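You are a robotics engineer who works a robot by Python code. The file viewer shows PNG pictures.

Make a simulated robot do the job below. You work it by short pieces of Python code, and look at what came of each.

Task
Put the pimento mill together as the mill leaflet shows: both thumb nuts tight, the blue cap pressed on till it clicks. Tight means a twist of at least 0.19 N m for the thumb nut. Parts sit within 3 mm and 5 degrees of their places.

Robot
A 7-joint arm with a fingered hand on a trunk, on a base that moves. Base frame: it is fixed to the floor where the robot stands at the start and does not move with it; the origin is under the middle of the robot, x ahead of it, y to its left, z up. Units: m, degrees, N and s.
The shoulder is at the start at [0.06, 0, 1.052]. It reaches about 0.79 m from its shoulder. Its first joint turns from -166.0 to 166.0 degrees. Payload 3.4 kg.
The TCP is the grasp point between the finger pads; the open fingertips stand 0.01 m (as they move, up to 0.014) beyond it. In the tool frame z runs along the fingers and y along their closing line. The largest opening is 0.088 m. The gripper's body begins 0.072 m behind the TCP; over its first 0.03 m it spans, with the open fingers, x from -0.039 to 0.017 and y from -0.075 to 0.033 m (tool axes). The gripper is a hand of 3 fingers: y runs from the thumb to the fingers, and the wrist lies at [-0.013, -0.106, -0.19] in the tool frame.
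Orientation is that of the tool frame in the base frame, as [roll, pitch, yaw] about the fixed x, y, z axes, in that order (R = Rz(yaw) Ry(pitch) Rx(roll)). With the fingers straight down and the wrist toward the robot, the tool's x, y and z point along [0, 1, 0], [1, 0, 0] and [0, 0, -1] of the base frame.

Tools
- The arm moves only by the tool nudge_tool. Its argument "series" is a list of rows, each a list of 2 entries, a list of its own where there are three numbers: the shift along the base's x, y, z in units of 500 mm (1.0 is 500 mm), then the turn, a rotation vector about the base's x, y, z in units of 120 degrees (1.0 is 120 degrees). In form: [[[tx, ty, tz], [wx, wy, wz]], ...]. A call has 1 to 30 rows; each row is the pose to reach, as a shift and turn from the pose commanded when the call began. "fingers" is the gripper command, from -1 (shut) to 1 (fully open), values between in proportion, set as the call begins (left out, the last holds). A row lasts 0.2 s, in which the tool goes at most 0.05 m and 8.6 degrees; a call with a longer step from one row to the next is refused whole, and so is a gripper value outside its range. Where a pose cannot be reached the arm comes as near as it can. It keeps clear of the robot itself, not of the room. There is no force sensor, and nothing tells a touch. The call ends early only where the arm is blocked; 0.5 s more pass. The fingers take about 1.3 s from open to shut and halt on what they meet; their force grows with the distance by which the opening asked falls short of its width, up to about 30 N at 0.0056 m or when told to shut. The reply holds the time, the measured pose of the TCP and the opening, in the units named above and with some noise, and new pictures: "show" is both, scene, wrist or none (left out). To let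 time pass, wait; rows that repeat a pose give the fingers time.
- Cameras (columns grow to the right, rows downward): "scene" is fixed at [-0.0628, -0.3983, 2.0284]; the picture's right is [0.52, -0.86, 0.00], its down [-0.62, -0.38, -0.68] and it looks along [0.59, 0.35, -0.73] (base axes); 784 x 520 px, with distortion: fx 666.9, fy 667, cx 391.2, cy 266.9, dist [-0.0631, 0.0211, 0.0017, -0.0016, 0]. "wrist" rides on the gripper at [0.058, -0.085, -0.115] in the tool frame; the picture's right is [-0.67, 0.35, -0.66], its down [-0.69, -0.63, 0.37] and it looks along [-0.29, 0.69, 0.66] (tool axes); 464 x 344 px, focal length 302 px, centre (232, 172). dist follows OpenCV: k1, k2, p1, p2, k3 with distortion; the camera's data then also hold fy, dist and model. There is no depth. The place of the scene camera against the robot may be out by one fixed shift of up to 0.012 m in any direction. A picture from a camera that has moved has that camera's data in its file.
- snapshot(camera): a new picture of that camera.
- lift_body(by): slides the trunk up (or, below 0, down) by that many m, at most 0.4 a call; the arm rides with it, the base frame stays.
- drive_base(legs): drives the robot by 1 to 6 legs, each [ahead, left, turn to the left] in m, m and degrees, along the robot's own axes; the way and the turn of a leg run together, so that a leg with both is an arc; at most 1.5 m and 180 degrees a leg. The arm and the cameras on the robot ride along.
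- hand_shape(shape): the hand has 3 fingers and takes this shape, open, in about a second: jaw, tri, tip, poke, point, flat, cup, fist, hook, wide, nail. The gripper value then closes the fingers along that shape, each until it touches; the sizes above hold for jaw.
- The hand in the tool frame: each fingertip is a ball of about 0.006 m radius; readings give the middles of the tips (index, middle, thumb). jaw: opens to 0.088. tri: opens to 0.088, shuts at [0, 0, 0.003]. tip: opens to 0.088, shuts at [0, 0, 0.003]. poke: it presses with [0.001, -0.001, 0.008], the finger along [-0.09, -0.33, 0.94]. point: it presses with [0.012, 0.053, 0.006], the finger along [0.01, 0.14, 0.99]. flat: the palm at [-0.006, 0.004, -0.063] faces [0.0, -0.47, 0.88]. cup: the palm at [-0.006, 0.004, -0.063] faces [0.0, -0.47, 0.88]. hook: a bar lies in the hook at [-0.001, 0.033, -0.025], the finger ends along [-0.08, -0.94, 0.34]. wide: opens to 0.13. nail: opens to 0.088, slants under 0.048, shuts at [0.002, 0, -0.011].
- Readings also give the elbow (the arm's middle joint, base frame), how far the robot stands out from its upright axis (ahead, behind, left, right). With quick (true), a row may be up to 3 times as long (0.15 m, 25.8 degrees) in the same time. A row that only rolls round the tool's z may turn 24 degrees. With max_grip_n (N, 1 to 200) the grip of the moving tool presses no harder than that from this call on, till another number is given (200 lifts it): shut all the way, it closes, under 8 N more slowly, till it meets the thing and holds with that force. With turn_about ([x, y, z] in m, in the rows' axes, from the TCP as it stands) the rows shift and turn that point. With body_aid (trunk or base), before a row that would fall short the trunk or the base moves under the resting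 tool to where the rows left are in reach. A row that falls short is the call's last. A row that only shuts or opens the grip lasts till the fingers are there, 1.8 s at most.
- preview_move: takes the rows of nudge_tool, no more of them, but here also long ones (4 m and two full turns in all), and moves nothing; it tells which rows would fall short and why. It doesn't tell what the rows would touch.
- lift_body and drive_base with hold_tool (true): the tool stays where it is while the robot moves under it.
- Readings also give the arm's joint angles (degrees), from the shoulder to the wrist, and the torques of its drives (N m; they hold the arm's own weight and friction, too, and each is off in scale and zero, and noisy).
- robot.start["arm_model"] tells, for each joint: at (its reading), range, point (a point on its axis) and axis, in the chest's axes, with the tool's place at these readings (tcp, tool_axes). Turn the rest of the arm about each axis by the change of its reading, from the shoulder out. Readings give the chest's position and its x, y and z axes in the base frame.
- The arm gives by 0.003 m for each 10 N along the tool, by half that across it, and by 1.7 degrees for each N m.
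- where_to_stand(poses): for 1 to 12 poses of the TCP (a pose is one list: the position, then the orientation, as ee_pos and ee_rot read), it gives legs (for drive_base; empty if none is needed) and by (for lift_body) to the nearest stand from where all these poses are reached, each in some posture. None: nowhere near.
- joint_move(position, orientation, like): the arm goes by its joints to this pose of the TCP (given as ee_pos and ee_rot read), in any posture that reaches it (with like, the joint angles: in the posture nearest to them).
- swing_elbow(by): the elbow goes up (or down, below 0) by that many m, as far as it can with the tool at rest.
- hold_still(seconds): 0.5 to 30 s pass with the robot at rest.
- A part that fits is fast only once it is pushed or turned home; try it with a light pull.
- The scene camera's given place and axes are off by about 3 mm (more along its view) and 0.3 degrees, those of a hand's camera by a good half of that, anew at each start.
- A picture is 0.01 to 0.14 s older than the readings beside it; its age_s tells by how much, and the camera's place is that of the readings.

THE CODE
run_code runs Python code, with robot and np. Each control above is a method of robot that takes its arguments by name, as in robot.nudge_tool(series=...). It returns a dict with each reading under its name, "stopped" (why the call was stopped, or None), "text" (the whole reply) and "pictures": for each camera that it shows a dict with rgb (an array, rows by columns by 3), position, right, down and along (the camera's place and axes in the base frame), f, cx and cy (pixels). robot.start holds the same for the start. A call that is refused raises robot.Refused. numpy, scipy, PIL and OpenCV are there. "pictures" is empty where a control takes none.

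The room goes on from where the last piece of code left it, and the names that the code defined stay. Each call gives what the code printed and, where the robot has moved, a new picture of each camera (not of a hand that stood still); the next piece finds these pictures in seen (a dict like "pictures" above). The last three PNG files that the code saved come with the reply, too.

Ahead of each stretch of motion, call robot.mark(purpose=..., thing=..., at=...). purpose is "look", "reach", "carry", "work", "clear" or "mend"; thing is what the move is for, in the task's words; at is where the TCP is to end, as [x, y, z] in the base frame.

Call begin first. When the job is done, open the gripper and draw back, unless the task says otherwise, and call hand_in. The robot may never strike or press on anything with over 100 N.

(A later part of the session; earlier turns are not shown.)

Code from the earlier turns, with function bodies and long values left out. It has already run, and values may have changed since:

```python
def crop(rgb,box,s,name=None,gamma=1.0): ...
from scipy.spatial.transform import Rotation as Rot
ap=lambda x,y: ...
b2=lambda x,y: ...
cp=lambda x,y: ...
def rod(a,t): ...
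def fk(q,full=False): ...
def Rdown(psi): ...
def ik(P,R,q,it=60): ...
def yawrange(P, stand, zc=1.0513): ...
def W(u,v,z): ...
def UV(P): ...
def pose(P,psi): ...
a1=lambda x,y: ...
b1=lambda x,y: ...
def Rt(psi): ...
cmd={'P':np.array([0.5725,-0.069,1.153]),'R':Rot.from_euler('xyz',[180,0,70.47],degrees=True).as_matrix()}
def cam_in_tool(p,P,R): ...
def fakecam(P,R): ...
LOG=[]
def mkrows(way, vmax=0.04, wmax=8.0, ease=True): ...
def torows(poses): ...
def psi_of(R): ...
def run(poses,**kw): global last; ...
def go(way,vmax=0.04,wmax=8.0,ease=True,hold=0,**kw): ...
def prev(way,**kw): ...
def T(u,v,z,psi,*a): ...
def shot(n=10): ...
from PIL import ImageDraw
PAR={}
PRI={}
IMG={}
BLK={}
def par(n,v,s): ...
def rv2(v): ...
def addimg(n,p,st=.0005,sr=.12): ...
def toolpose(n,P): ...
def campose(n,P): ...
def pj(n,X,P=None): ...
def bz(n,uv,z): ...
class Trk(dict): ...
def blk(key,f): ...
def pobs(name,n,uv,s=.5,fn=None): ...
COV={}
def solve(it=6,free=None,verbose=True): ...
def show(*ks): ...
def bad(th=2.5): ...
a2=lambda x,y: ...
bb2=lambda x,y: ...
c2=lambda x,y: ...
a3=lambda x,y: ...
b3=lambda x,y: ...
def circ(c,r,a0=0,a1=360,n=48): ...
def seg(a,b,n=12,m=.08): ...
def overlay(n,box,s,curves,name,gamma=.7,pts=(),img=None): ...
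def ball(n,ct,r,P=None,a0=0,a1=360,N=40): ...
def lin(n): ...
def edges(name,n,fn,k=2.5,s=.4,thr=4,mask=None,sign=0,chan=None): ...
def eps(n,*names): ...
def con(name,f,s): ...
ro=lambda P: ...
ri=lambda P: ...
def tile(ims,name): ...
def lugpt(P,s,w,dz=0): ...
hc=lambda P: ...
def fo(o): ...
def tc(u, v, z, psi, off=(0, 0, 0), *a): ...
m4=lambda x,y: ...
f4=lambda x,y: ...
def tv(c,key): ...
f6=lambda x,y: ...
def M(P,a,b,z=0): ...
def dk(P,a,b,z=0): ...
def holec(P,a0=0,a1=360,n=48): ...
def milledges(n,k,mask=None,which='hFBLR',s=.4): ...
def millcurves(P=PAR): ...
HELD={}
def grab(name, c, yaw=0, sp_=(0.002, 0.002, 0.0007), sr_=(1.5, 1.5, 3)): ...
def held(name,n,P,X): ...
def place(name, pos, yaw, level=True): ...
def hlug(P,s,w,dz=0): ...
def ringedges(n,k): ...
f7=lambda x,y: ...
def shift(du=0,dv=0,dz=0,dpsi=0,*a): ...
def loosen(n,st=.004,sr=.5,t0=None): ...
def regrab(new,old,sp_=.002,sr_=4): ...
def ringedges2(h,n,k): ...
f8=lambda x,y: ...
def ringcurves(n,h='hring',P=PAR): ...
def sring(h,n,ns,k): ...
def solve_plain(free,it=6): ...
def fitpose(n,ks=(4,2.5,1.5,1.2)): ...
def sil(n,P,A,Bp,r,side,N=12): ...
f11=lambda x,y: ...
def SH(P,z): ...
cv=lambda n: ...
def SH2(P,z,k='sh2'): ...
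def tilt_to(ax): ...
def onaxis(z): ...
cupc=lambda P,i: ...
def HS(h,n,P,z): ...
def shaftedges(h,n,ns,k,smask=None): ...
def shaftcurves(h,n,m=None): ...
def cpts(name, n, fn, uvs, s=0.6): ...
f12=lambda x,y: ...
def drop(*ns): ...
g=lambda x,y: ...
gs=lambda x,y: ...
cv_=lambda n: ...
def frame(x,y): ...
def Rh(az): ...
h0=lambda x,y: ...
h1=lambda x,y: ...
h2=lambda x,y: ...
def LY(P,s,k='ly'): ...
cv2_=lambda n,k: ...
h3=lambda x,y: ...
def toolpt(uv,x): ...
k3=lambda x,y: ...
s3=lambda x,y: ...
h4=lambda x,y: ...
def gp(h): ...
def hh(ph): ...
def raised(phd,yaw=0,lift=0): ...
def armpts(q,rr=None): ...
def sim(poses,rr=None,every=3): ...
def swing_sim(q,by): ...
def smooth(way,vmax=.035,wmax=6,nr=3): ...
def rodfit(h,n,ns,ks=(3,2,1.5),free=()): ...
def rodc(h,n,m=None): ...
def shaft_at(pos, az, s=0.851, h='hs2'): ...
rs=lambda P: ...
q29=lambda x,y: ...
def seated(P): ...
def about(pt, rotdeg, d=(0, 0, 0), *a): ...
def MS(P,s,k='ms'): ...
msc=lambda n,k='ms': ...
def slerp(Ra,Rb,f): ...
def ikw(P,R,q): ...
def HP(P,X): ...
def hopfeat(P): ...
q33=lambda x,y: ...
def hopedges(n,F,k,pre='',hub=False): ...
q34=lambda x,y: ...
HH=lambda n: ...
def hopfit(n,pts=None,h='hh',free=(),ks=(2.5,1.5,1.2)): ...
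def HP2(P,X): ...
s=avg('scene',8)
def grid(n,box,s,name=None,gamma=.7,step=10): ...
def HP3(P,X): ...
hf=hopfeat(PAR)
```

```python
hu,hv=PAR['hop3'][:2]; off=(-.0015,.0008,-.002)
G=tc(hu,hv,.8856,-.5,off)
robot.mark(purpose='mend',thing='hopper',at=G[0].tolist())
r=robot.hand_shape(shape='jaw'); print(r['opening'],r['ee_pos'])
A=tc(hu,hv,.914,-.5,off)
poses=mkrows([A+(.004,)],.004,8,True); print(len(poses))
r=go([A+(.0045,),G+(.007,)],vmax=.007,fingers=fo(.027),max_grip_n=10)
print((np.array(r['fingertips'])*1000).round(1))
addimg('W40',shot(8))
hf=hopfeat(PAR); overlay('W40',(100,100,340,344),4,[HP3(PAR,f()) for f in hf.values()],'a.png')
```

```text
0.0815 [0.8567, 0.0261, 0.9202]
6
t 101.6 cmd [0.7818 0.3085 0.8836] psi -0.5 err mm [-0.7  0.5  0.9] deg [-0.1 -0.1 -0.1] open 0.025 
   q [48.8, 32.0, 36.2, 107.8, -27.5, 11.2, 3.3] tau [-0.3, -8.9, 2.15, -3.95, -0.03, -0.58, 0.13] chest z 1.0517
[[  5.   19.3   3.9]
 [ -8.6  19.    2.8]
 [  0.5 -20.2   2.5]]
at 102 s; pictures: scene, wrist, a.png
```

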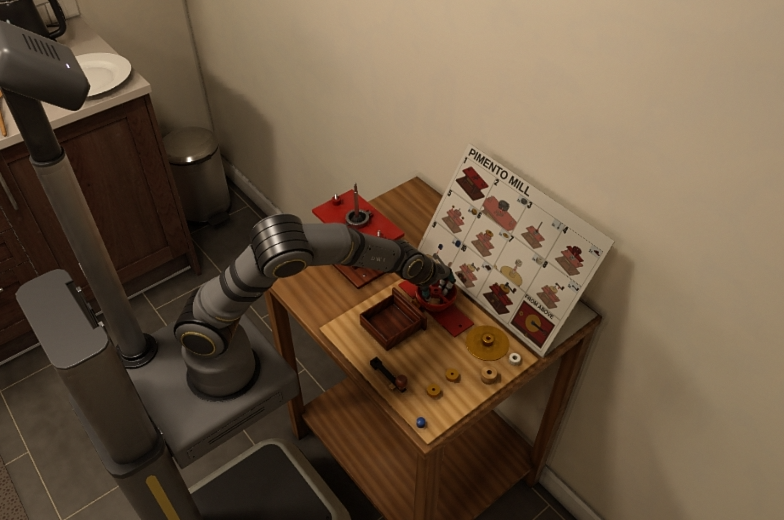

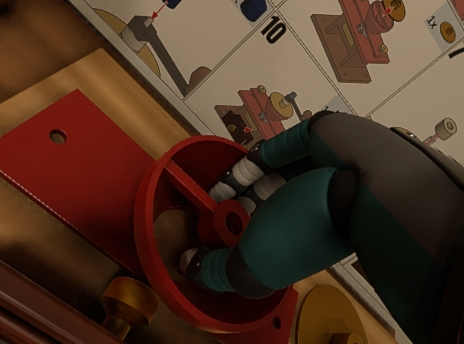

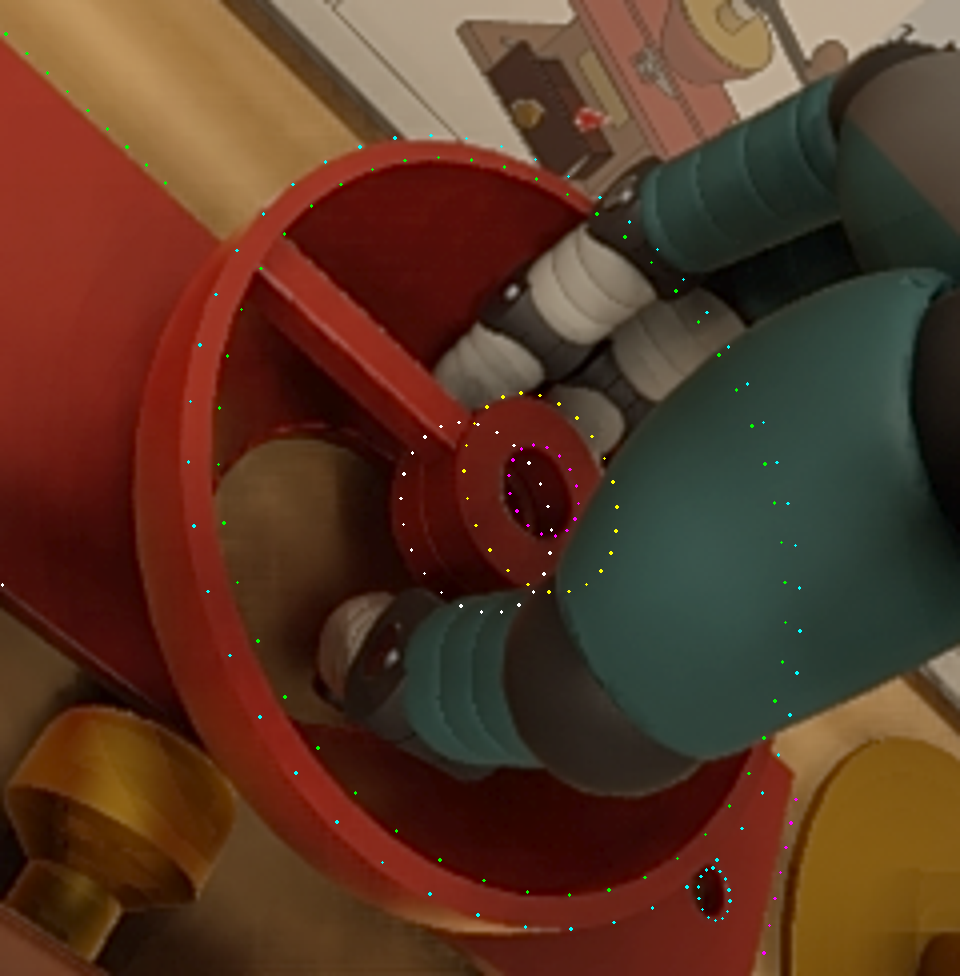

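```python
def hopedges2(n,F,k,pre='c'):
    hf=lambda P:hopfeat(P)
    edges(pre+'rimi',n,lambda P:F(P,hf(P)['rimi'](20,230,36)),k=k,mask=lambda x,y:(x<240 and y<165) or x<172 or y>318)
    edges(pre+'hL',n,lambda P:F(P,hf(P)['hL']()),k=k); edges(pre+'hR',n,lambda P:F(P,hf(P)['hR']()),k=k)
    edges(pre+'eB',n,lambda P:F(P,hf(P)['eB']()),k=k); edges(pre+'eL',n,lambda P:F(P,hf(P)['eL']()),k=k)
    edges(pre+'hubi',n,lambda P:F(P,hf(P)['hubi']()),k=k,thr=2)
PRI['t_W40']=(PRI['t_W40'][0],np.ones(3)*.001)
for k in (3,2,1.2): hopedges2('W40',HP3,k); solve(2,free=['t_W40','r_W40'])
print(PAR['t_W40']*1000,np.degrees(PAR['r_W40']))
t,R=toolpose('W40',PAR); print('hub lower edge centre in tool',((HP3(PAR,[0,0,PAR['hd'][3]-PAR['hd'][6]])[0]-t)@R*1000).round(2))
overlay('W40',(100,100,340,344),4,[HP3(PAR,f()) for f in hf.values()],'a.png')
```

```text
rms 0.53 95
rms 0.43 95
rms 0.44 95
[ 0.0995 -0.0842  1.048 ] [-0.0449  0.0922 -0.2107]
hub lower edge centre in tool [-1.42  0.7  -1.44]
at 102 s; pictures: a.png
```

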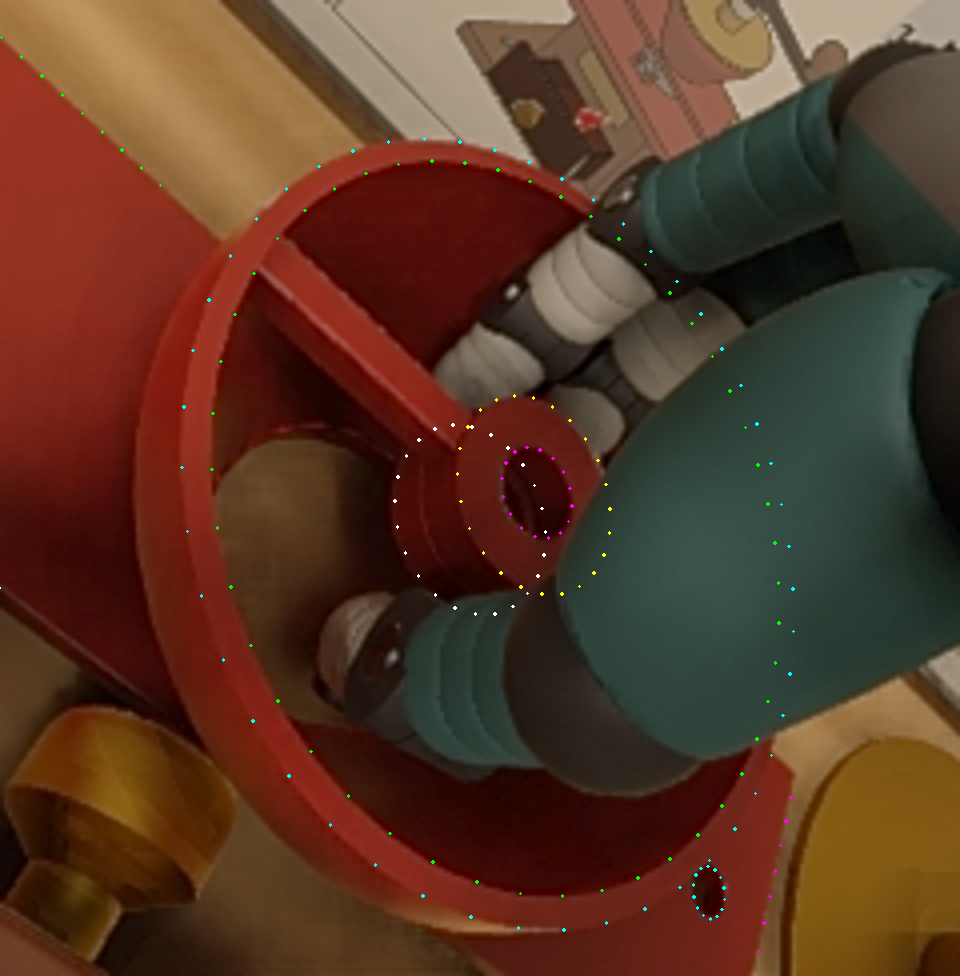

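```python
robot.mark(purpose='reach',thing='hopper',at=shift(dz=-.0007)[0].tolist())
r=run([shift(dz=-.0007)]*3,fingers=fo(.015),max_grip_n=10)
print((np.array(r['fingertips'])*1000).round(1))
grab('hh',[hu,hv,.8538-.001],PAR['hop3'][2])
robot.mark(purpose='carry',thing='hopper',at=shift(du=.002,dz=.014)[0].tolist())
r=go([shift(du=.002,dz=.014)],vmax=.005)
print((np.array(r['fingertips'])*1000).round(1))
addimg('W41',shot(6))
overlay('W41',(0,60,340,344),3,[held('hh','W41',PAR,f()) for f in hf.values()],'a.png')
```

```text
t 102.8 cmd [0.7818 0.3085 0.8829] psi -0.5 err mm [-0.2  0.2  0. ] deg [-0.1 -0.1 -0.1] open 0.015 
   q [48.6, 32.2, 36.0, 107.7, -27.6, 11.1, 3.3] tau [0.31, -9.81, 2.06, -4.56, -0.01, -0.78, 0.05] chest z 1.0516
[[  4.6  14.3   4.1]
 [ -9.7  13.9   3.5]
 [ -0.1 -14.3   3.3]]
t 104.2 cmd [0.7838 0.3085 0.8969] psi -0.5 err mm [ 0.6 -0.3 -0.3] deg [-0.1 -0.1 -0.2] open 0.0178 
   q [50.4, 31.1, 38.4, 106.9, -26.5, 13.5, 2.3] tau [0.63, -10.72, 2.87, -4.7, 0.07, -0.67, 0.01] chest z 1.0516
[[  4.5  14.5   2.9]
 [ -9.8  15.7   4.4]
 [  0.6 -15.3   1.6]]
at 104 s; pictures: scene, wrist, a.png
```

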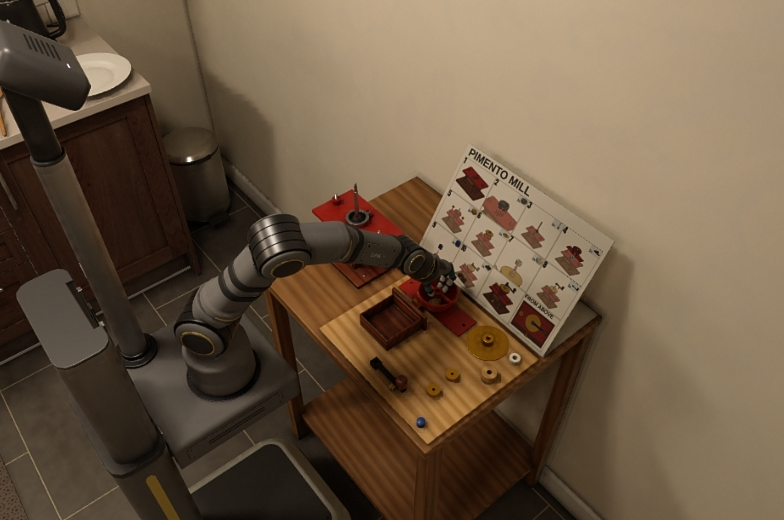

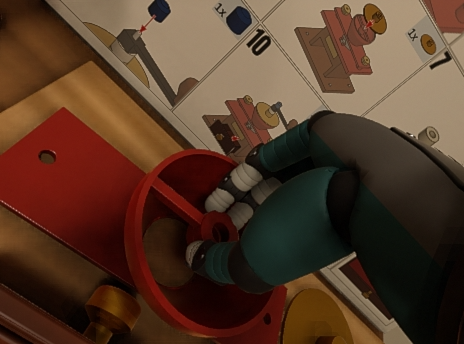

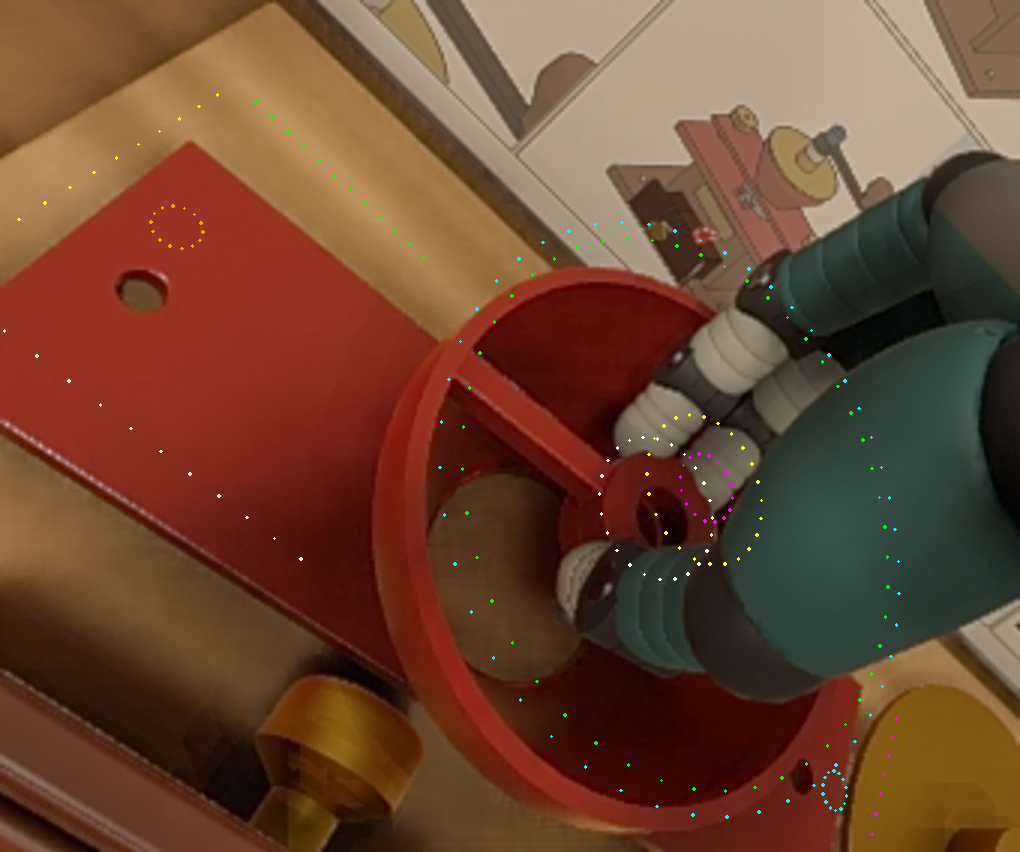

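```python
PRI['hh_t']=(PRI['hh_t'][0],np.ones(3)*.02)
pobs('phub','W41',(220,171+60/1*0+0),1,lambda P:held('hh','W41',P,[0,0,P['hd'][3]])) if False else None
F=HH('W41')
pobs('phub','W41',(660/3,60+512/3),1,lambda P:F(P,[0,0,P['hd'][3]])); pobs('phL','W41',(142/3,60+291/3),1,lambda P:F(P,[0,P['stud'][0],0])); pobs('phR','W41',(801/3,60+777/3),1,lambda P:F(P,[0,-P['stud'][0],0])); pobs('pc','W41',(192/3,60+141/3),1,lambda P:F(P,[P['hd'][8],P['hd'][9],0]))
solve_plain(['hh_t','hh_r'])
for k in (3,2,1.2): hopedges2('W41',F,k,'h'); solve(2,free=['hh_t','hh_r'])
def hrep(n):
    F=HH(n); t,R=toolpose(n,PAR); Ro=R@rv2(PAR['hh_r'])@HELD['hh']
    print('hub top in tool',((F(PAR,[0,0,PAR['hd'][3]])[0]-t)@R*1000).round(1),'plate centre',F(PAR,[0,0,0])[0].round(4),'rot',np.degrees(Rot.from_matrix(Ro).as_rotvec()).round(2),np.degrees(COV['hh_r']).round(2),(COV['hh_t']*1000).round(2))
hrep('W41')
overlay('W41',(0,60,340,344),3,[held('hh','W41',PAR,f()) for f in hf.values()],'a.png')
for i in range(39,len(LOG)):
    l=LOG[i]; print(i,UV(l['P']).round(4),l['r']['joint angles'],l['r']['joint torques'],(UV(np.array(l['r']['ee_pos'])-l['P'])*1000).round(1))
```

```text
rms 0.43
rms 0.66 105
rms 0.53 107
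rms 0.46 106
hub top in tool [-3.7  0.2 -1.2] plate centre [0.7841 0.3048 0.8537] rot [-0.   -0.2   3.12] [0.09 0.06 0.06] [0.04 0.08 0.1 ]
39 [0.785 0.315 0.965] [59.1, 25.6, 50.0, 104.2, -21.3, 23.4, -1.5] [-0.07, -8.13, 2.05, -4.21, 0.0, -0.54, 0.1] [ 0.8  0.8 -0.4]
40 [0.7946 0.3112 0.8959] [48.7, 33.3, 37.8, 104.3, -28.0, 14.0, 3.2] [-0.11, -9.22, 2.12, -4.24, -0.04, -0.5, 0.09] [ 0.9 -0.3  0.9]
41 [0.7944 0.3115 0.8951] [48.4, 33.3, 37.5, 104.4, -28.1, 13.7, 3.4] [0.49, -10.45, 1.69, -4.23, -0.12, -0.65, 0.05] [1.8 1.7 0. ]
42 [0.7944 0.3115 0.9201] [51.9, 30.9, 41.8, 103.8, -25.6, 17.6, 1.3] [0.64, -10.6, 3.56, -5.99, 0.09, -0.82, 0.02] [ 0.3 -1.   1.3]
43 [0.7987 0.3144 0.896 ] [28.5, 28.5, 18.7, 104.4, -35.3, 14.1, 24.1] [-0.25, -11.87, 1.23, -5.28, -0.12, -0.84, 0.08] [1.5 1.3 1.7]
44 [0.7987 0.3144 0.896 ] [28.3, 28.6, 18.5, 104.4, -35.4, 14.0, 24.2] [0.23, -10.05, 1.29, -4.25, -0.02, -0.42, 0.06] [1.3 1.5 1.4]
45 [0.797 0.311 0.94 ] [53.8, 29.8, 44.7, 101.8, -24.7, 21.5, 0.5] [0.14, -8.26, 2.31, -4.47, 0.02, -0.51, 0.06] [ 0.9 -0.3  0.8]
46 [0.7972 0.3117 0.9112] [49.7, 31.7, 39.7, 103.4, -27.1, 16.9, 3.3] [0.1, -9.63, 2.43, -4.12, 0.05, -0.52, 0.06] [ 0.1 -0.1  1.3]
47 [0.7972 0.3117 0.8947] [47.3, 33.2, 36.8, 103.6, -28.4, 14.5, 4.5] [-0.17, -9.18, 2.37, -3.74, -0.06, -0.52, 0.09] [ 1.1 -0.4  1.5]
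48 [0.7972 0.3117 0.8947] [47.3, 33.2, 36.8, 103.6, -28.3, 14.6, 4.5] [0.53, -8.99, 1.82, -3.22, -0.02, -0.12, -0.03] [-0.2  0.7  1.6]
49 [0.7972 0.3117 0.9197] [50.4, 30.8, 40.7, 103.1, -25.9, 18.2, 2.5] [0.29, -9.47, 2.63, -3.91, 0.11, -0.54, 0.09] [ 1.2 -0.9  0.7]
50 [0.7818 0.3085 0.8836] [48.8, 32.0, 36.2, 107.8, -27.5, 11.2, 3.3] [-0.3, -8.9, 2.15, -3.95, -0.03, -0.58, 0.13] [-0.7  0.5  0.9]
51 [0.7818 0.3085 0.8829] [48.6, 32.2, 36.0, 107.7, -27.6, 11.1, 3.3] [0.31, -9.81, 2.06, -4.56, -0.01, -0.78, 0.05] [-0.2  0.2  0. ]
52 [0.7838 0.3085 0.8969] [50.4, 31.1, 38.4, 106.9, -26.5, 13.5, 2.3] [0.63, -10.72, 2.87, -4.7, 0.07, -0.67, 0.01] [ 0.6 -0.3 -0.3]
at 104 s; pictures: a.png
```

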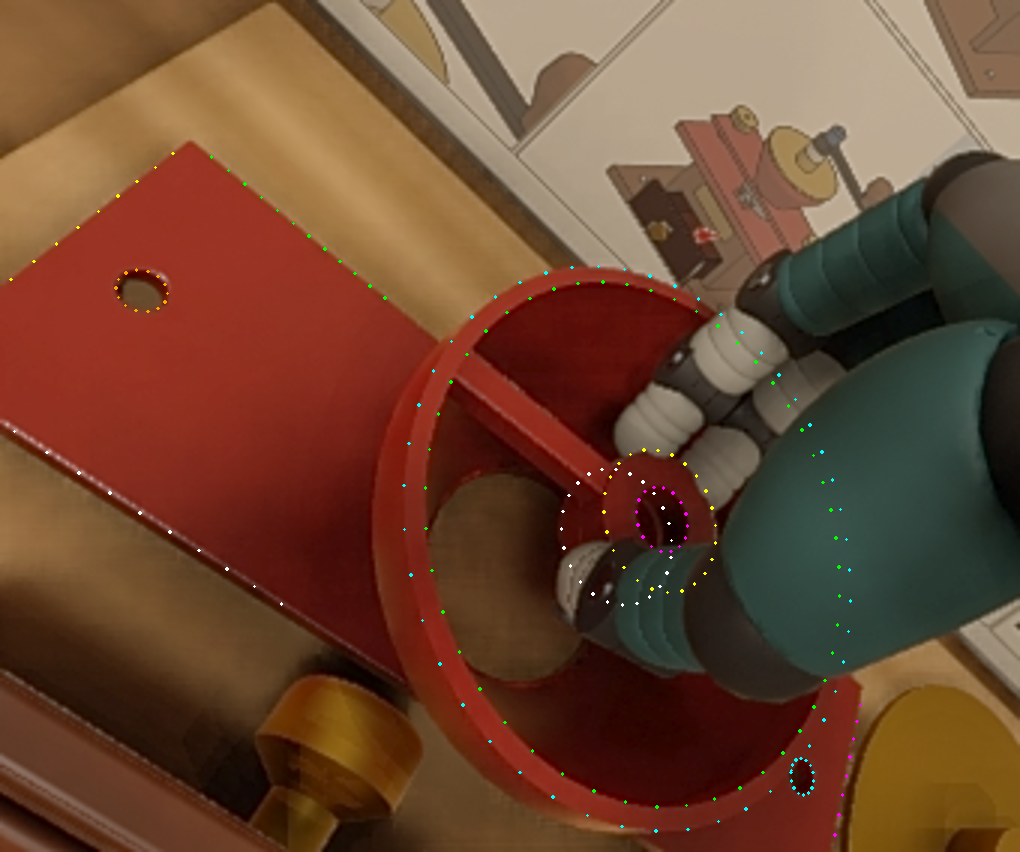

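```python
c0=HH('W41')(PAR,[0,0,0])[0]
G=shift(du=-.0007,dv=-.0012,dz=.8812-.8969,dpsi=2)
robot.mark(purpose='mend',thing='hopper',at=G[0].tolist())
poses=[(cmd['P'].copy(),cmd['R'].copy())]*2+mkrows([G],.006,8,True)
r=run(poses,fingers=fo(.027)); print((np.array(r['fingertips'])*1000).round(1))
grab('hh',c0,np.radians(3.1),sp_=(.003,.003,.01))
r=run([G]*3,fingers=fo(.010),max_grip_n=25); print((np.array(r['fingertips'])*1000).round(1))
addimg('W42',shot(4))
robot.mark(purpose='carry',thing='hopper',at=shift(du=.002,dz=.014)[0].tolist())
r=go([shift(du=.002,dz=.014)],vmax=.005); print((np.array(r['fingertips'])*1000).round(1))
addimg('W43',shot(6)); drop('W41')
a=overlay('W42',(0,60,340,344),3,[held('hh','W42',PAR,f()) for f in hf.values()],'a.png')
b=overlay('W43',(0,60,340,344),3,[held('hh','W43',PAR,f()) for f in hf.values()],'b.png')
```

```text
t 106.6 cmd [0.7831 0.3073 0.8812] psi 1.5 err mm [1.  0.  1.7] deg [-0.1 -0.2 -0.2] open 0.0254 
   q [50.9, 33.8, 38.3, 107.0, -27.6, 11.7, 0.1] tau [0.68, -8.5, 2.5, -3.73, -0.02, -0.59, 0.04] chest z 1.0517
[[  4.7  18.8   2.6]
 [ -9.   18.1   2.9]
 [  0.4 -20.3   3.2]]
t 109.2 cmd [0.7831 0.3073 0.8812] psi 1.5 err mm [ 1.8 -0.6  0.5] deg [-0.1  0.1 -0.2] open 0.01 
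   q [50.8, 33.9, 38.3, 106.8, -27.6, 11.9, 0.1] tau [0.61, -11.24, 3.32, -5.15, 0.09, -0.73, 0.02] chest z 1.0517
[[ 4.9  9.6  2.3]
 [-9.6 10.8  3. ]
 [ 0.  -7.7  2.1]]
t 110.6 cmd [0.7851 0.3073 0.8952] psi 1.5 err mm [-0.6 -0.6  0.6] deg [-0.1 -0.  -0.2] open 0.0107 
   q [52.7, 32.8, 40.7, 106.2, -26.4, 14.0, -0.9] tau [0.08, -10.49, 3.15, -5.09, 0.03, -0.94, 0.06] chest z 1.0516
[[  4.7  10.6   2.7]
 [ -9.1  12.1   3. ]
 [  0.  -11.7   3.5]]
at 111 s; pictures: scene, wrist, a.png, b.png
```

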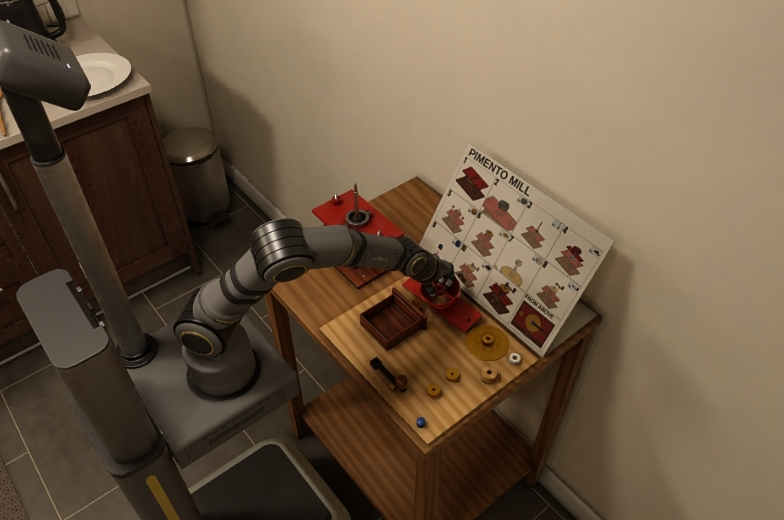

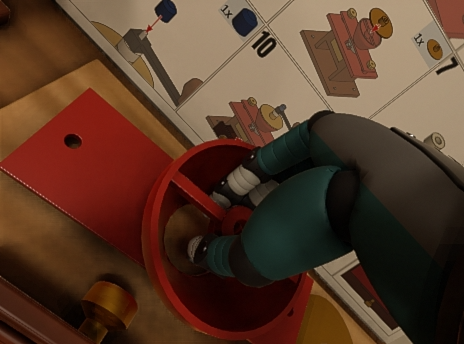

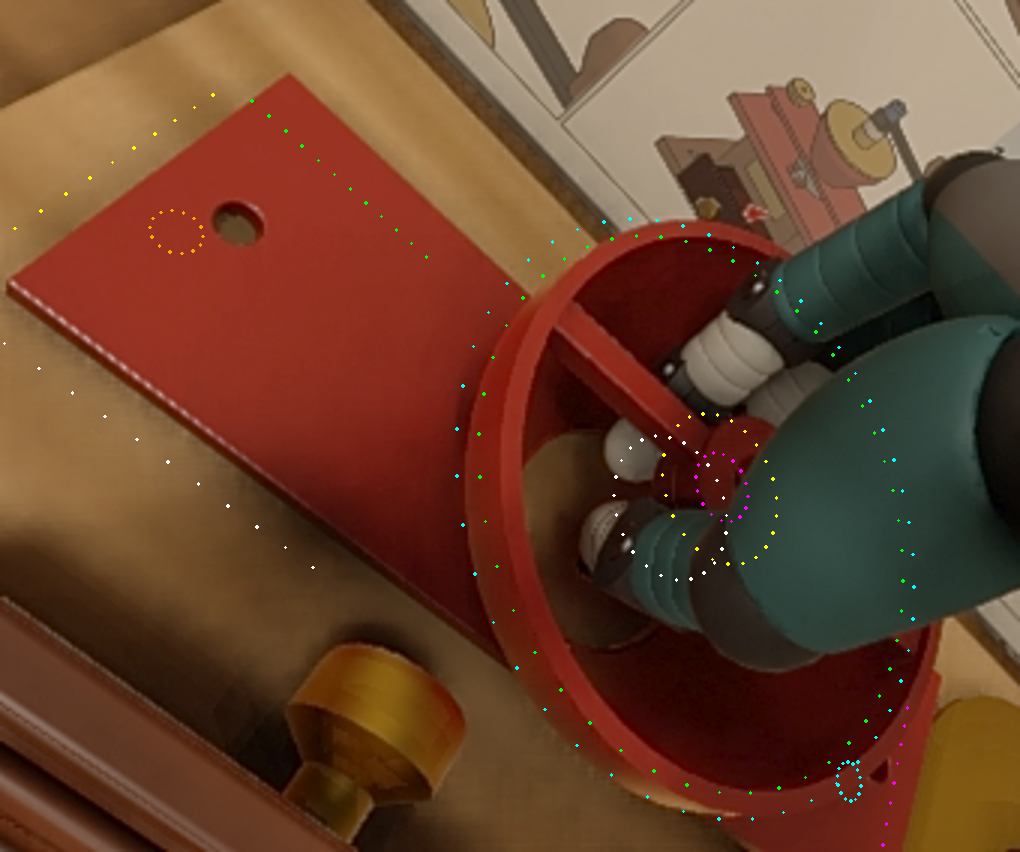

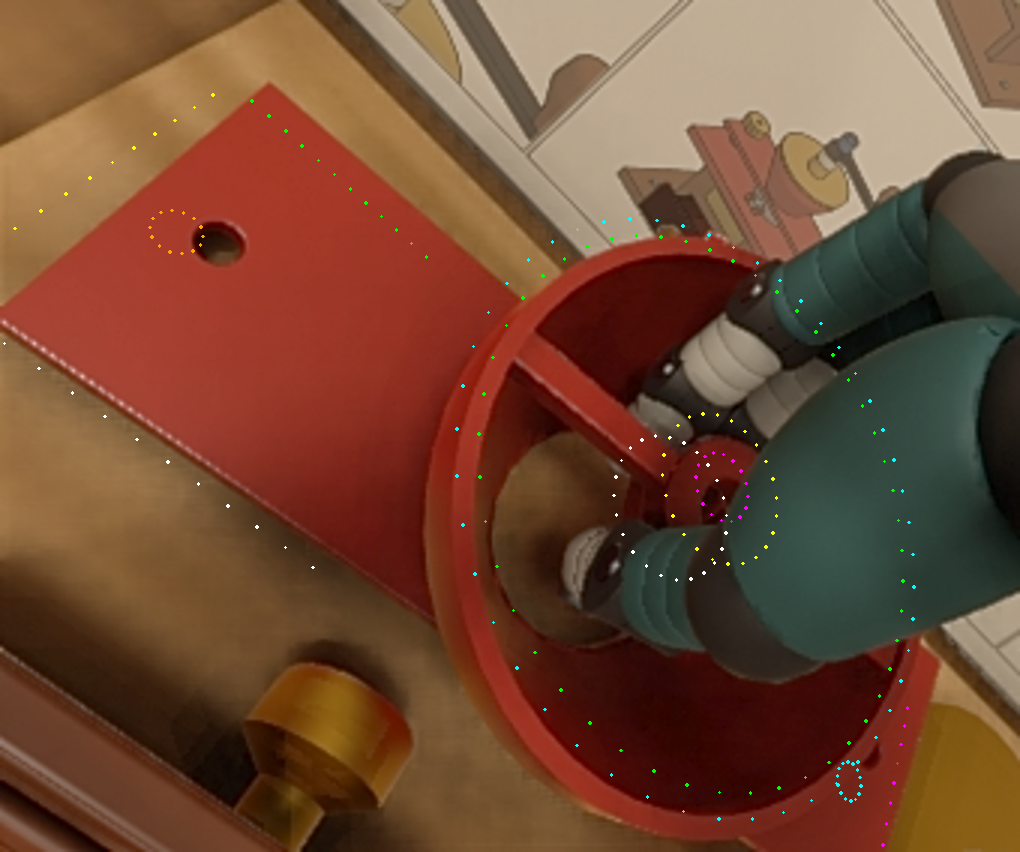

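```python
def hfit(n,hL=None,hR=None,cB=None,cF=None,rim=None,ks=(3,2,1.2)):
    drop(*[m for m in IMG if any(k[1]==m and k[0][0] in 'hp' and ('hh_t' in BLK[k][1]) for k in BLK)])
    PRI['hh_t']=(PAR['hh_t'].copy(),np.ones(3)*.02); PRI['hh_r']=(PAR['hh_r'].copy(),np.ones(3)*.3)
    F=HH(n)
    if hL is not None: pobs('phL',n,hL,1,lambda P:F(P,[0,P['stud'][0],0]))
    if hR is not None: pobs('phR',n,hR,1.5,lambda P:F(P,[0,-P['stud'][0],0]))
    if cB is not None: pobs('pc',n,cB,1,lambda P:F(P,[P['hd'][8],P['hd'][9],0]))
    if cF is not None: pobs('pf',n,cF,1,lambda P:F(P,[-P['hd'][8],P['hd'][9],0]))
    if rim is not None: cpts('hrim0',n,lambda P:F(P,hopfeat(P)['rimi'](n=200)),rim,1)
    if hL is not None: solve_plain(['hh_t','hh_r'])
    for k in ('phL','phR','pc','pf','hrim0'): BLK.pop((k,n),None)
    for k in ks:
        hopedges2(n,F,k,'h'); BLK.pop(('hhubi',n),None); BLK.pop(('hhR',n),None); solve(2,free=['hh_t','hh_r'],verbose=k==ks[-1])
    hrep(n)
q3=lambda x,y:(x/3,60+y/3)
hfit('W42',q3(238,224),q3(878,770),q3(290,73),q3(8,283),[q3(690,236),q3(523,480),q3(600,700),q3(750,790),q3(560,310)])
a=overlay('W42',(0,60,340,344),3,[held('hh','W42',PAR,f()) for f in hf.values()],'a.png')
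hfit('W43',q3(219,244),q3(868,756),q3(270,82),None,[q3(690,253),q3(473,480),q3(560,720),q3(710,815),q3(530,335)])
b=overlay('W43',(0,60,340,344),3,[held('hh','W43',PAR,f()) for f in hf.values()],'b.png')
print(HH('W43')(PAR,[[a,b,-.004] for a in(-.0297,.0297) for b in(-.0986,.0986)]))
```

```text
rms 0.36
rms 0.29 53
hub top in tool [ -7.6   4.  -19. ] plate centre [0.7909 0.3    0.8559] rot [ 0.19 -4.61  2.83] [0.2  0.11 0.12] [0.05 0.17 0.26]
rms 0.89
rms 0.32 65
hub top in tool [ -7.    0.2 -14.3] plate centre [0.7936 0.3004 0.8658] rot [ -0.28 -10.53   4.67] [0.16 0.13 0.12] [0.04 0.16 0.25]
[[0.7732 0.1997 0.8577]
 [0.7573 0.3962 0.8553]
 [0.8314 0.2045 0.8685]
 [0.8155 0.4011 0.8661]]
at 111 s; pictures: a.png, b.png
```

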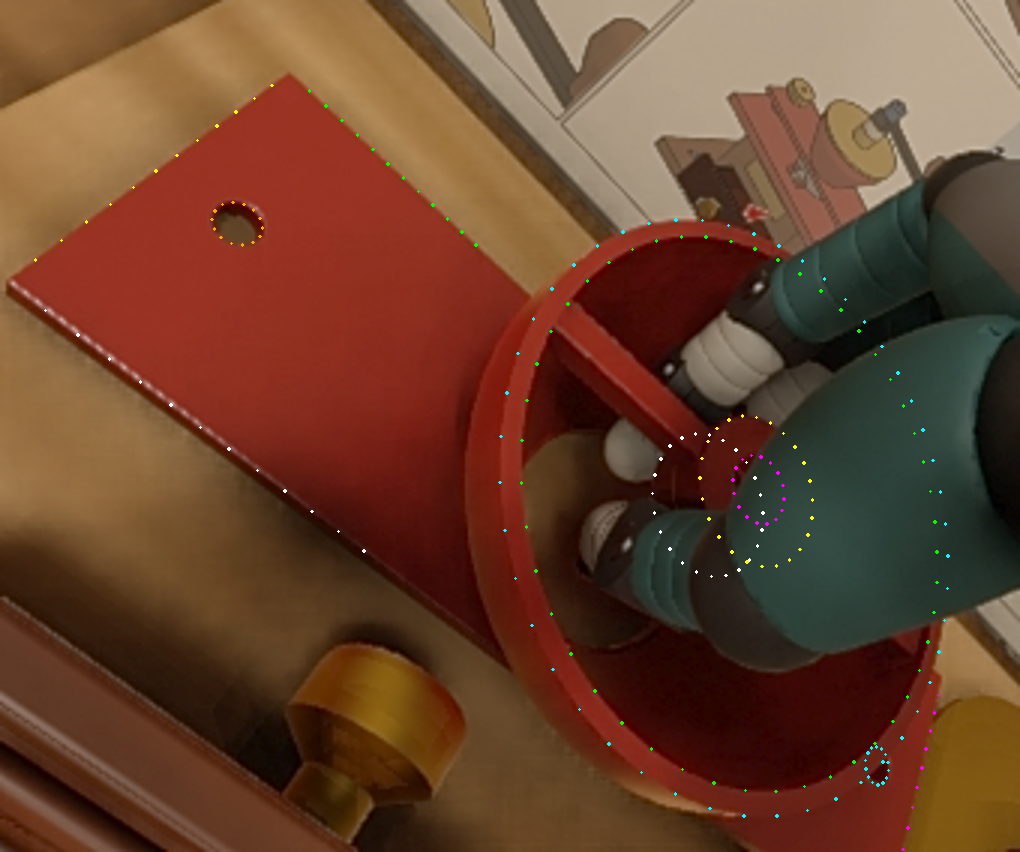

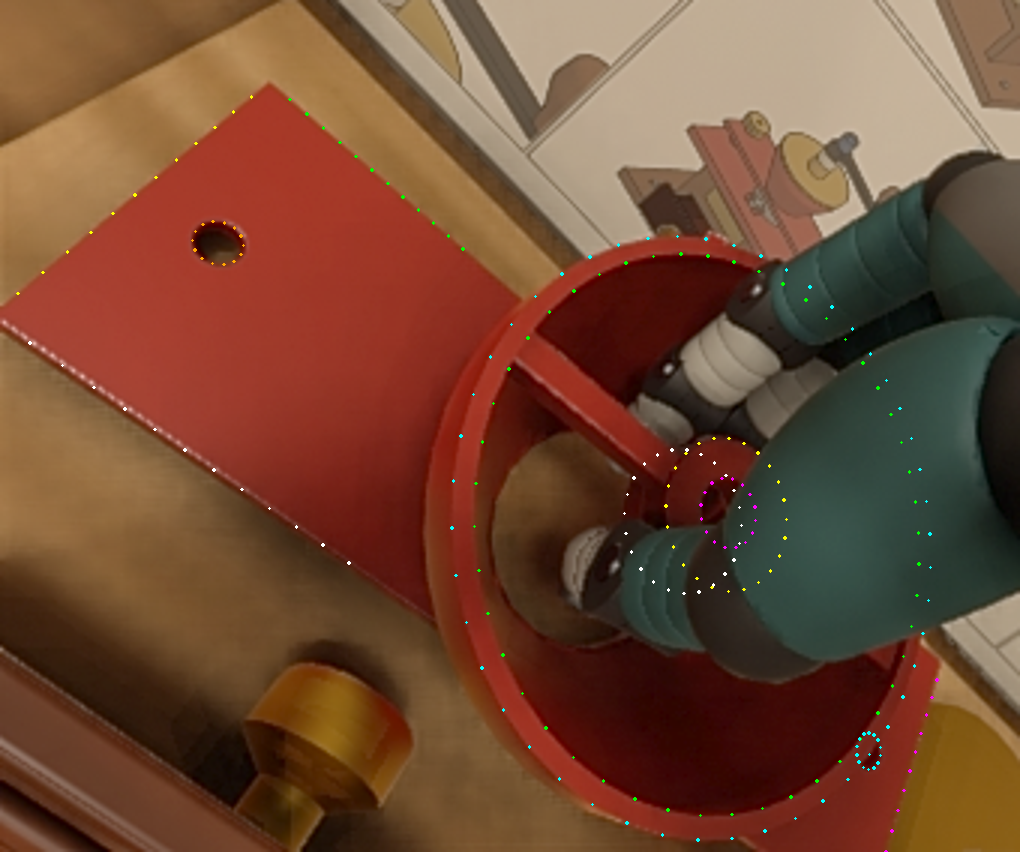

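```python
G=shift(du=.002,dv=.007,dz=-.0135)
robot.mark(purpose='mend',thing='hopper',at=G[0].tolist())
r=go([G],vmax=.004)
A=shift(du=.002,dv=-.004,dz=.002); Bb=shift(du=.003,dv=-.006,dz=.039)
poses=[(cmd['P'].copy(),cmd['R'].copy())]*2+mkrows([A+(.003,),Bb+(.009,)],.009,8,True)
r=run(poses,fingers=fo(.027))
r=robot.hand_shape(shape='tri'); print(r['opening'],(np.array(r['fingertips'])*1000).round(1),r['time_s'])
addimg('W44',shot(8)); grid('W44',(0,60,340,344),3,'a.png',step=10)
```

```text
t 112.3 cmd [0.7871 0.3143 0.8817] psi 1.5 err mm [0.8 1.3 0.3] deg [-0.1  0.1 -0.1] open 0.009 
   q [48.6, 33.6, 37.1, 106.4, -27.5, 11.9, 1.2] tau [0.07, -10.48, 2.74, -4.74, 0.04, -0.83, 0.11] chest z 1.0516
t 115.1 cmd [0.7901 0.3083 0.9207] psi 1.5 err mm [-0.7 -0.4  1.6] deg [-0.2  -0.01 -0.1 ] open 0.0252 
   q [54.5, 30.8, 44.0, 104.2, -24.0, 18.4, -2.4] tau [0.4, -8.41, 2.91, -4.18, 0.1, -0.41, 0.03] chest z 1.0517
0.0807 [[  6.9  49.4   2.2]
 [ -7.6  49.2   3.7]
 [  0.  -48.7   0.7]] 116.0
at 118 s; pictures: scene, wrist, a.png
```

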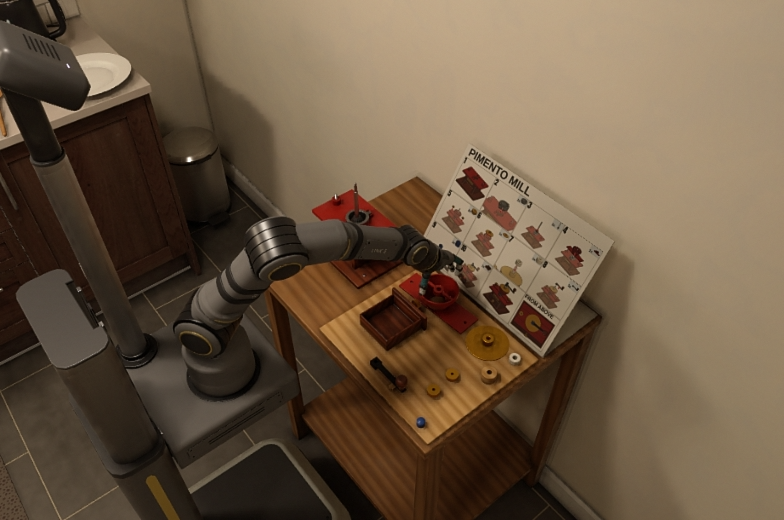

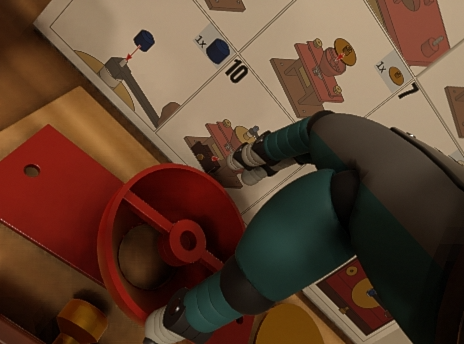

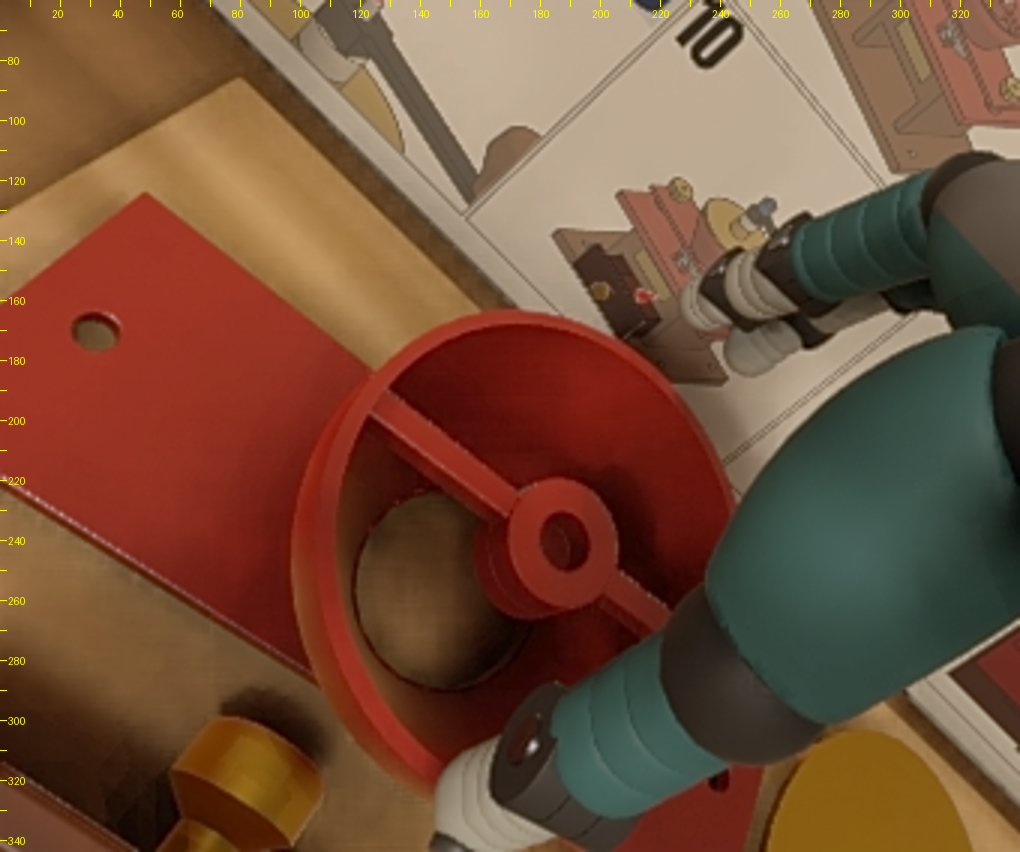

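```python
drop('W39','W40','W42','W43')
par('hop3',[.789,.3099,0.05],[.01,.01,.2])
pobs('hub','W44',(187.5,240.5),1,lambda P:HP3(P,[0,0,P['hd'][3]])); pobs('hL','W44',(32,170.3),1,lambda P:HP3(P,[0,P['stud'][0],0]))
solve_plain(['hop3']); BLK.pop(('hub','W44')); BLK.pop(('hL','W44'))
PRI['t_W44']=(np.zeros(3),np.array([.0001,.0001,.001]))
for k in (3,2,1.2):
    hopedges('W44',HP3,k,'c',hub=True); BLK.pop(('chR','W44'),None); edges('chubo','W44',lambda P:HP3(P,hopfeat(P)['hubo'](0,360,24)),k=k,thr=2); solve(2,free=['hop3','t_W44','r_W44'])
print(PAR['hop3'],np.degrees(PAR['hop3'][2]),PAR['t_W44'],np.degrees(PAR['r_W44']))
hu,hv,hy=PAR['hop3']; hy=np.degrees(hy)
off=(0,.0008,-.0045)
G=tc(hu,hv,.8982-.001,hy,off); A=tc(hu,hv,.912,hy,off)
robot.mark(purpose='reach',thing='hopper',at=G[0].tolist())
poses=mkrows([A+(.002,)],.004,8,True); print(len(poses))
r=go([A+(.0028,),G+(.005,)],vmax=.007,fingers=fo(.028))
print((np.array(r['fingertips'])*1000).round(1))
addimg('W45',shot(8)); PRI['t_W45']=(np.zeros(3),np.ones(3)*.001)
for k in (3,2,1.2): hopedges2('W45',HP3,k); solve(2,free=['t_W45','r_W45'])
t,R=toolpose('W45',PAR); print('hub top in tool',((HP3(PAR,[0,0,PAR['hd'][3]])[0]-t)@R*1000).round(2))
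overlay('W45',(100,100,340,344),4,[HP3(PAR,f()) for f in hf.values()],'a.png')
```

```text
rms 0.52
rms 0.61 100
rms 0.54 100
rms 0.43 98
[0.79   0.3077 0.0827] 4.737714377204125 [-0.     0.     0.001] [-0.0277  0.0219 -0.0002]
8
t 121.0 cmd [0.7893 0.3076 0.8927] psi 4.7 err mm [ 1.2  0.4 -0.5] deg [-0.2  -0.02 -0.24] open 0.0283 
   q [54.4, 35.5, 43.0, 104.4, -25.8, 15.2, -5.9] tau [-0.2, -9.03, 2.76, -3.97, -0.01, -0.5, 0.05] chest z 1.0517
[[  7.   20.9   1.7]
 [ -7.7  18.6   2.8]
 [ -0.1 -20.1   1.9]]
rms 0.42 97
rms 0.4 97
rms 0.4 97
hub top in tool [ 0.08  0.49 -5.65]
at 121 s; pictures: scene, wrist, a.png
```

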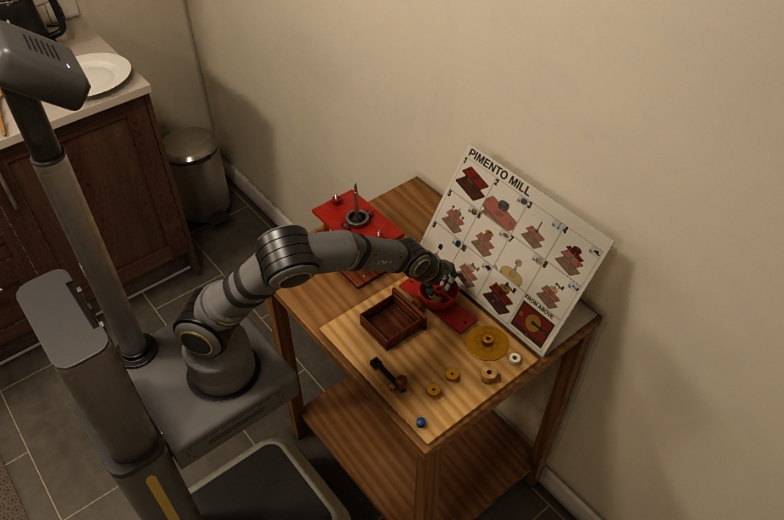

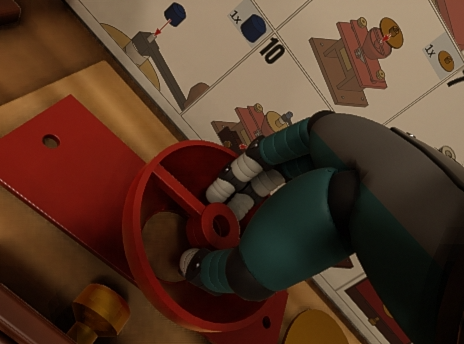

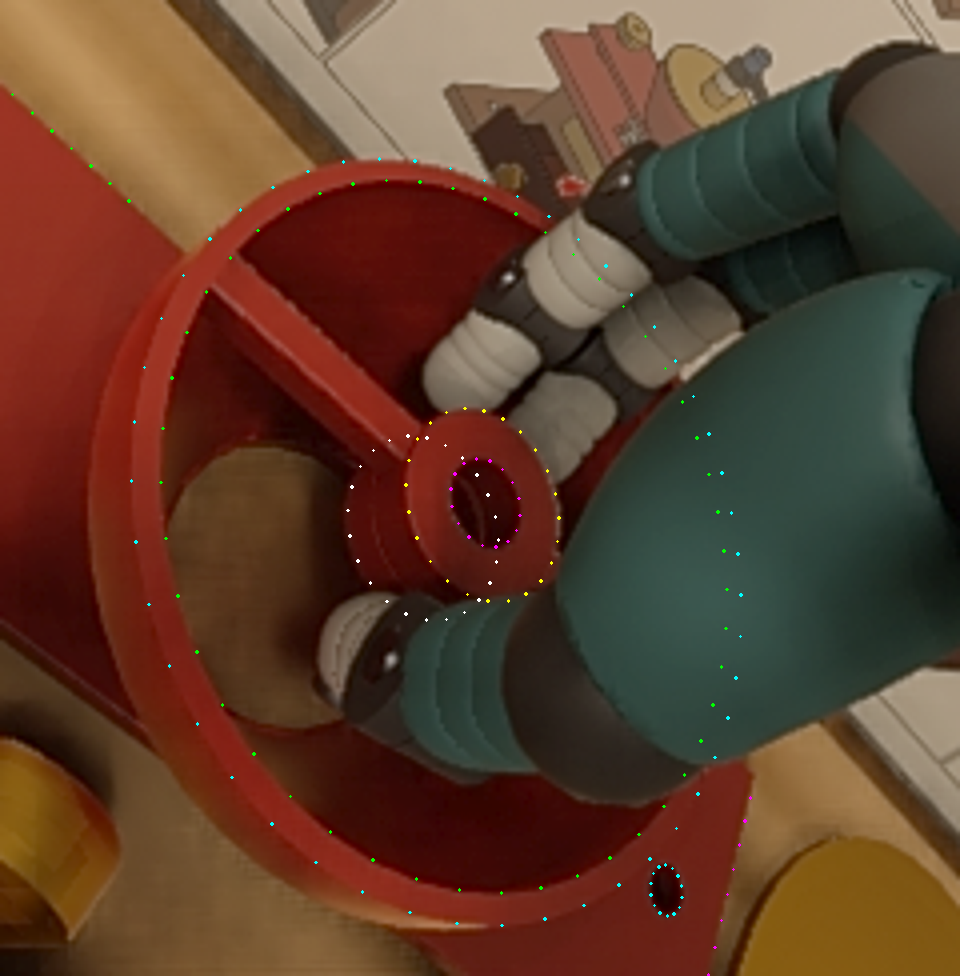

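```python
grab('hh',[hu,hv,.8538],np.radians(hy))
r=run([shift()],fingers=-1,max_grip_n=26); print((np.array(r['fingertips'])*1000).round(1))
robot.mark(purpose='carry',thing='hopper',at=shift(dv=.002,dz=.014)[0].tolist())
r=go([shift(dv=.002,dz=.014)],vmax=.005); print((np.array(r['fingertips'])*1000).round(1))
addimg('W46',shot(6))
b=overlay('W46',(0,60,340,344),3,[held('hh','W46',PAR,f()) for f in hf.values()],'b.png')
```

```text
t 122.3 cmd [0.7893 0.3076 0.8927] psi 4.7 err mm [ 0.9  0.8 -0.7] deg [-0.2  -0.02 -0.24] open 0.018 
   q [54.3, 35.5, 42.9, 104.4, -25.8, 15.1, -5.8] tau [0.61, -9.86, 2.5, -4.62, -0.06, -0.64, -0.01] chest z 1.0516
[[  7.3  12.6   2.2]
 [ -9.   14.3   2.2]
 [  1.2 -14.9   2.3]]
t 123.5 cmd [0.7893 0.3096 0.9067] psi 4.7 err mm [-0.  -0.6 -0.7] deg [-0.2  -0.02 -0.34] open 0.0146 
   q [55.7, 33.8, 45.0, 104.3, -24.6, 17.1, -6.3] tau [-0.31, -10.04, 3.83, -5.4, 0.12, -0.82, 0.03] chest z 1.0516
[[  7.9  11.1   1.9]
 [ -5.8  14.5   2.8]
 [ -1.8 -13.5   1.3]]
at 124 s; pictures: scene, wrist, b.png
```

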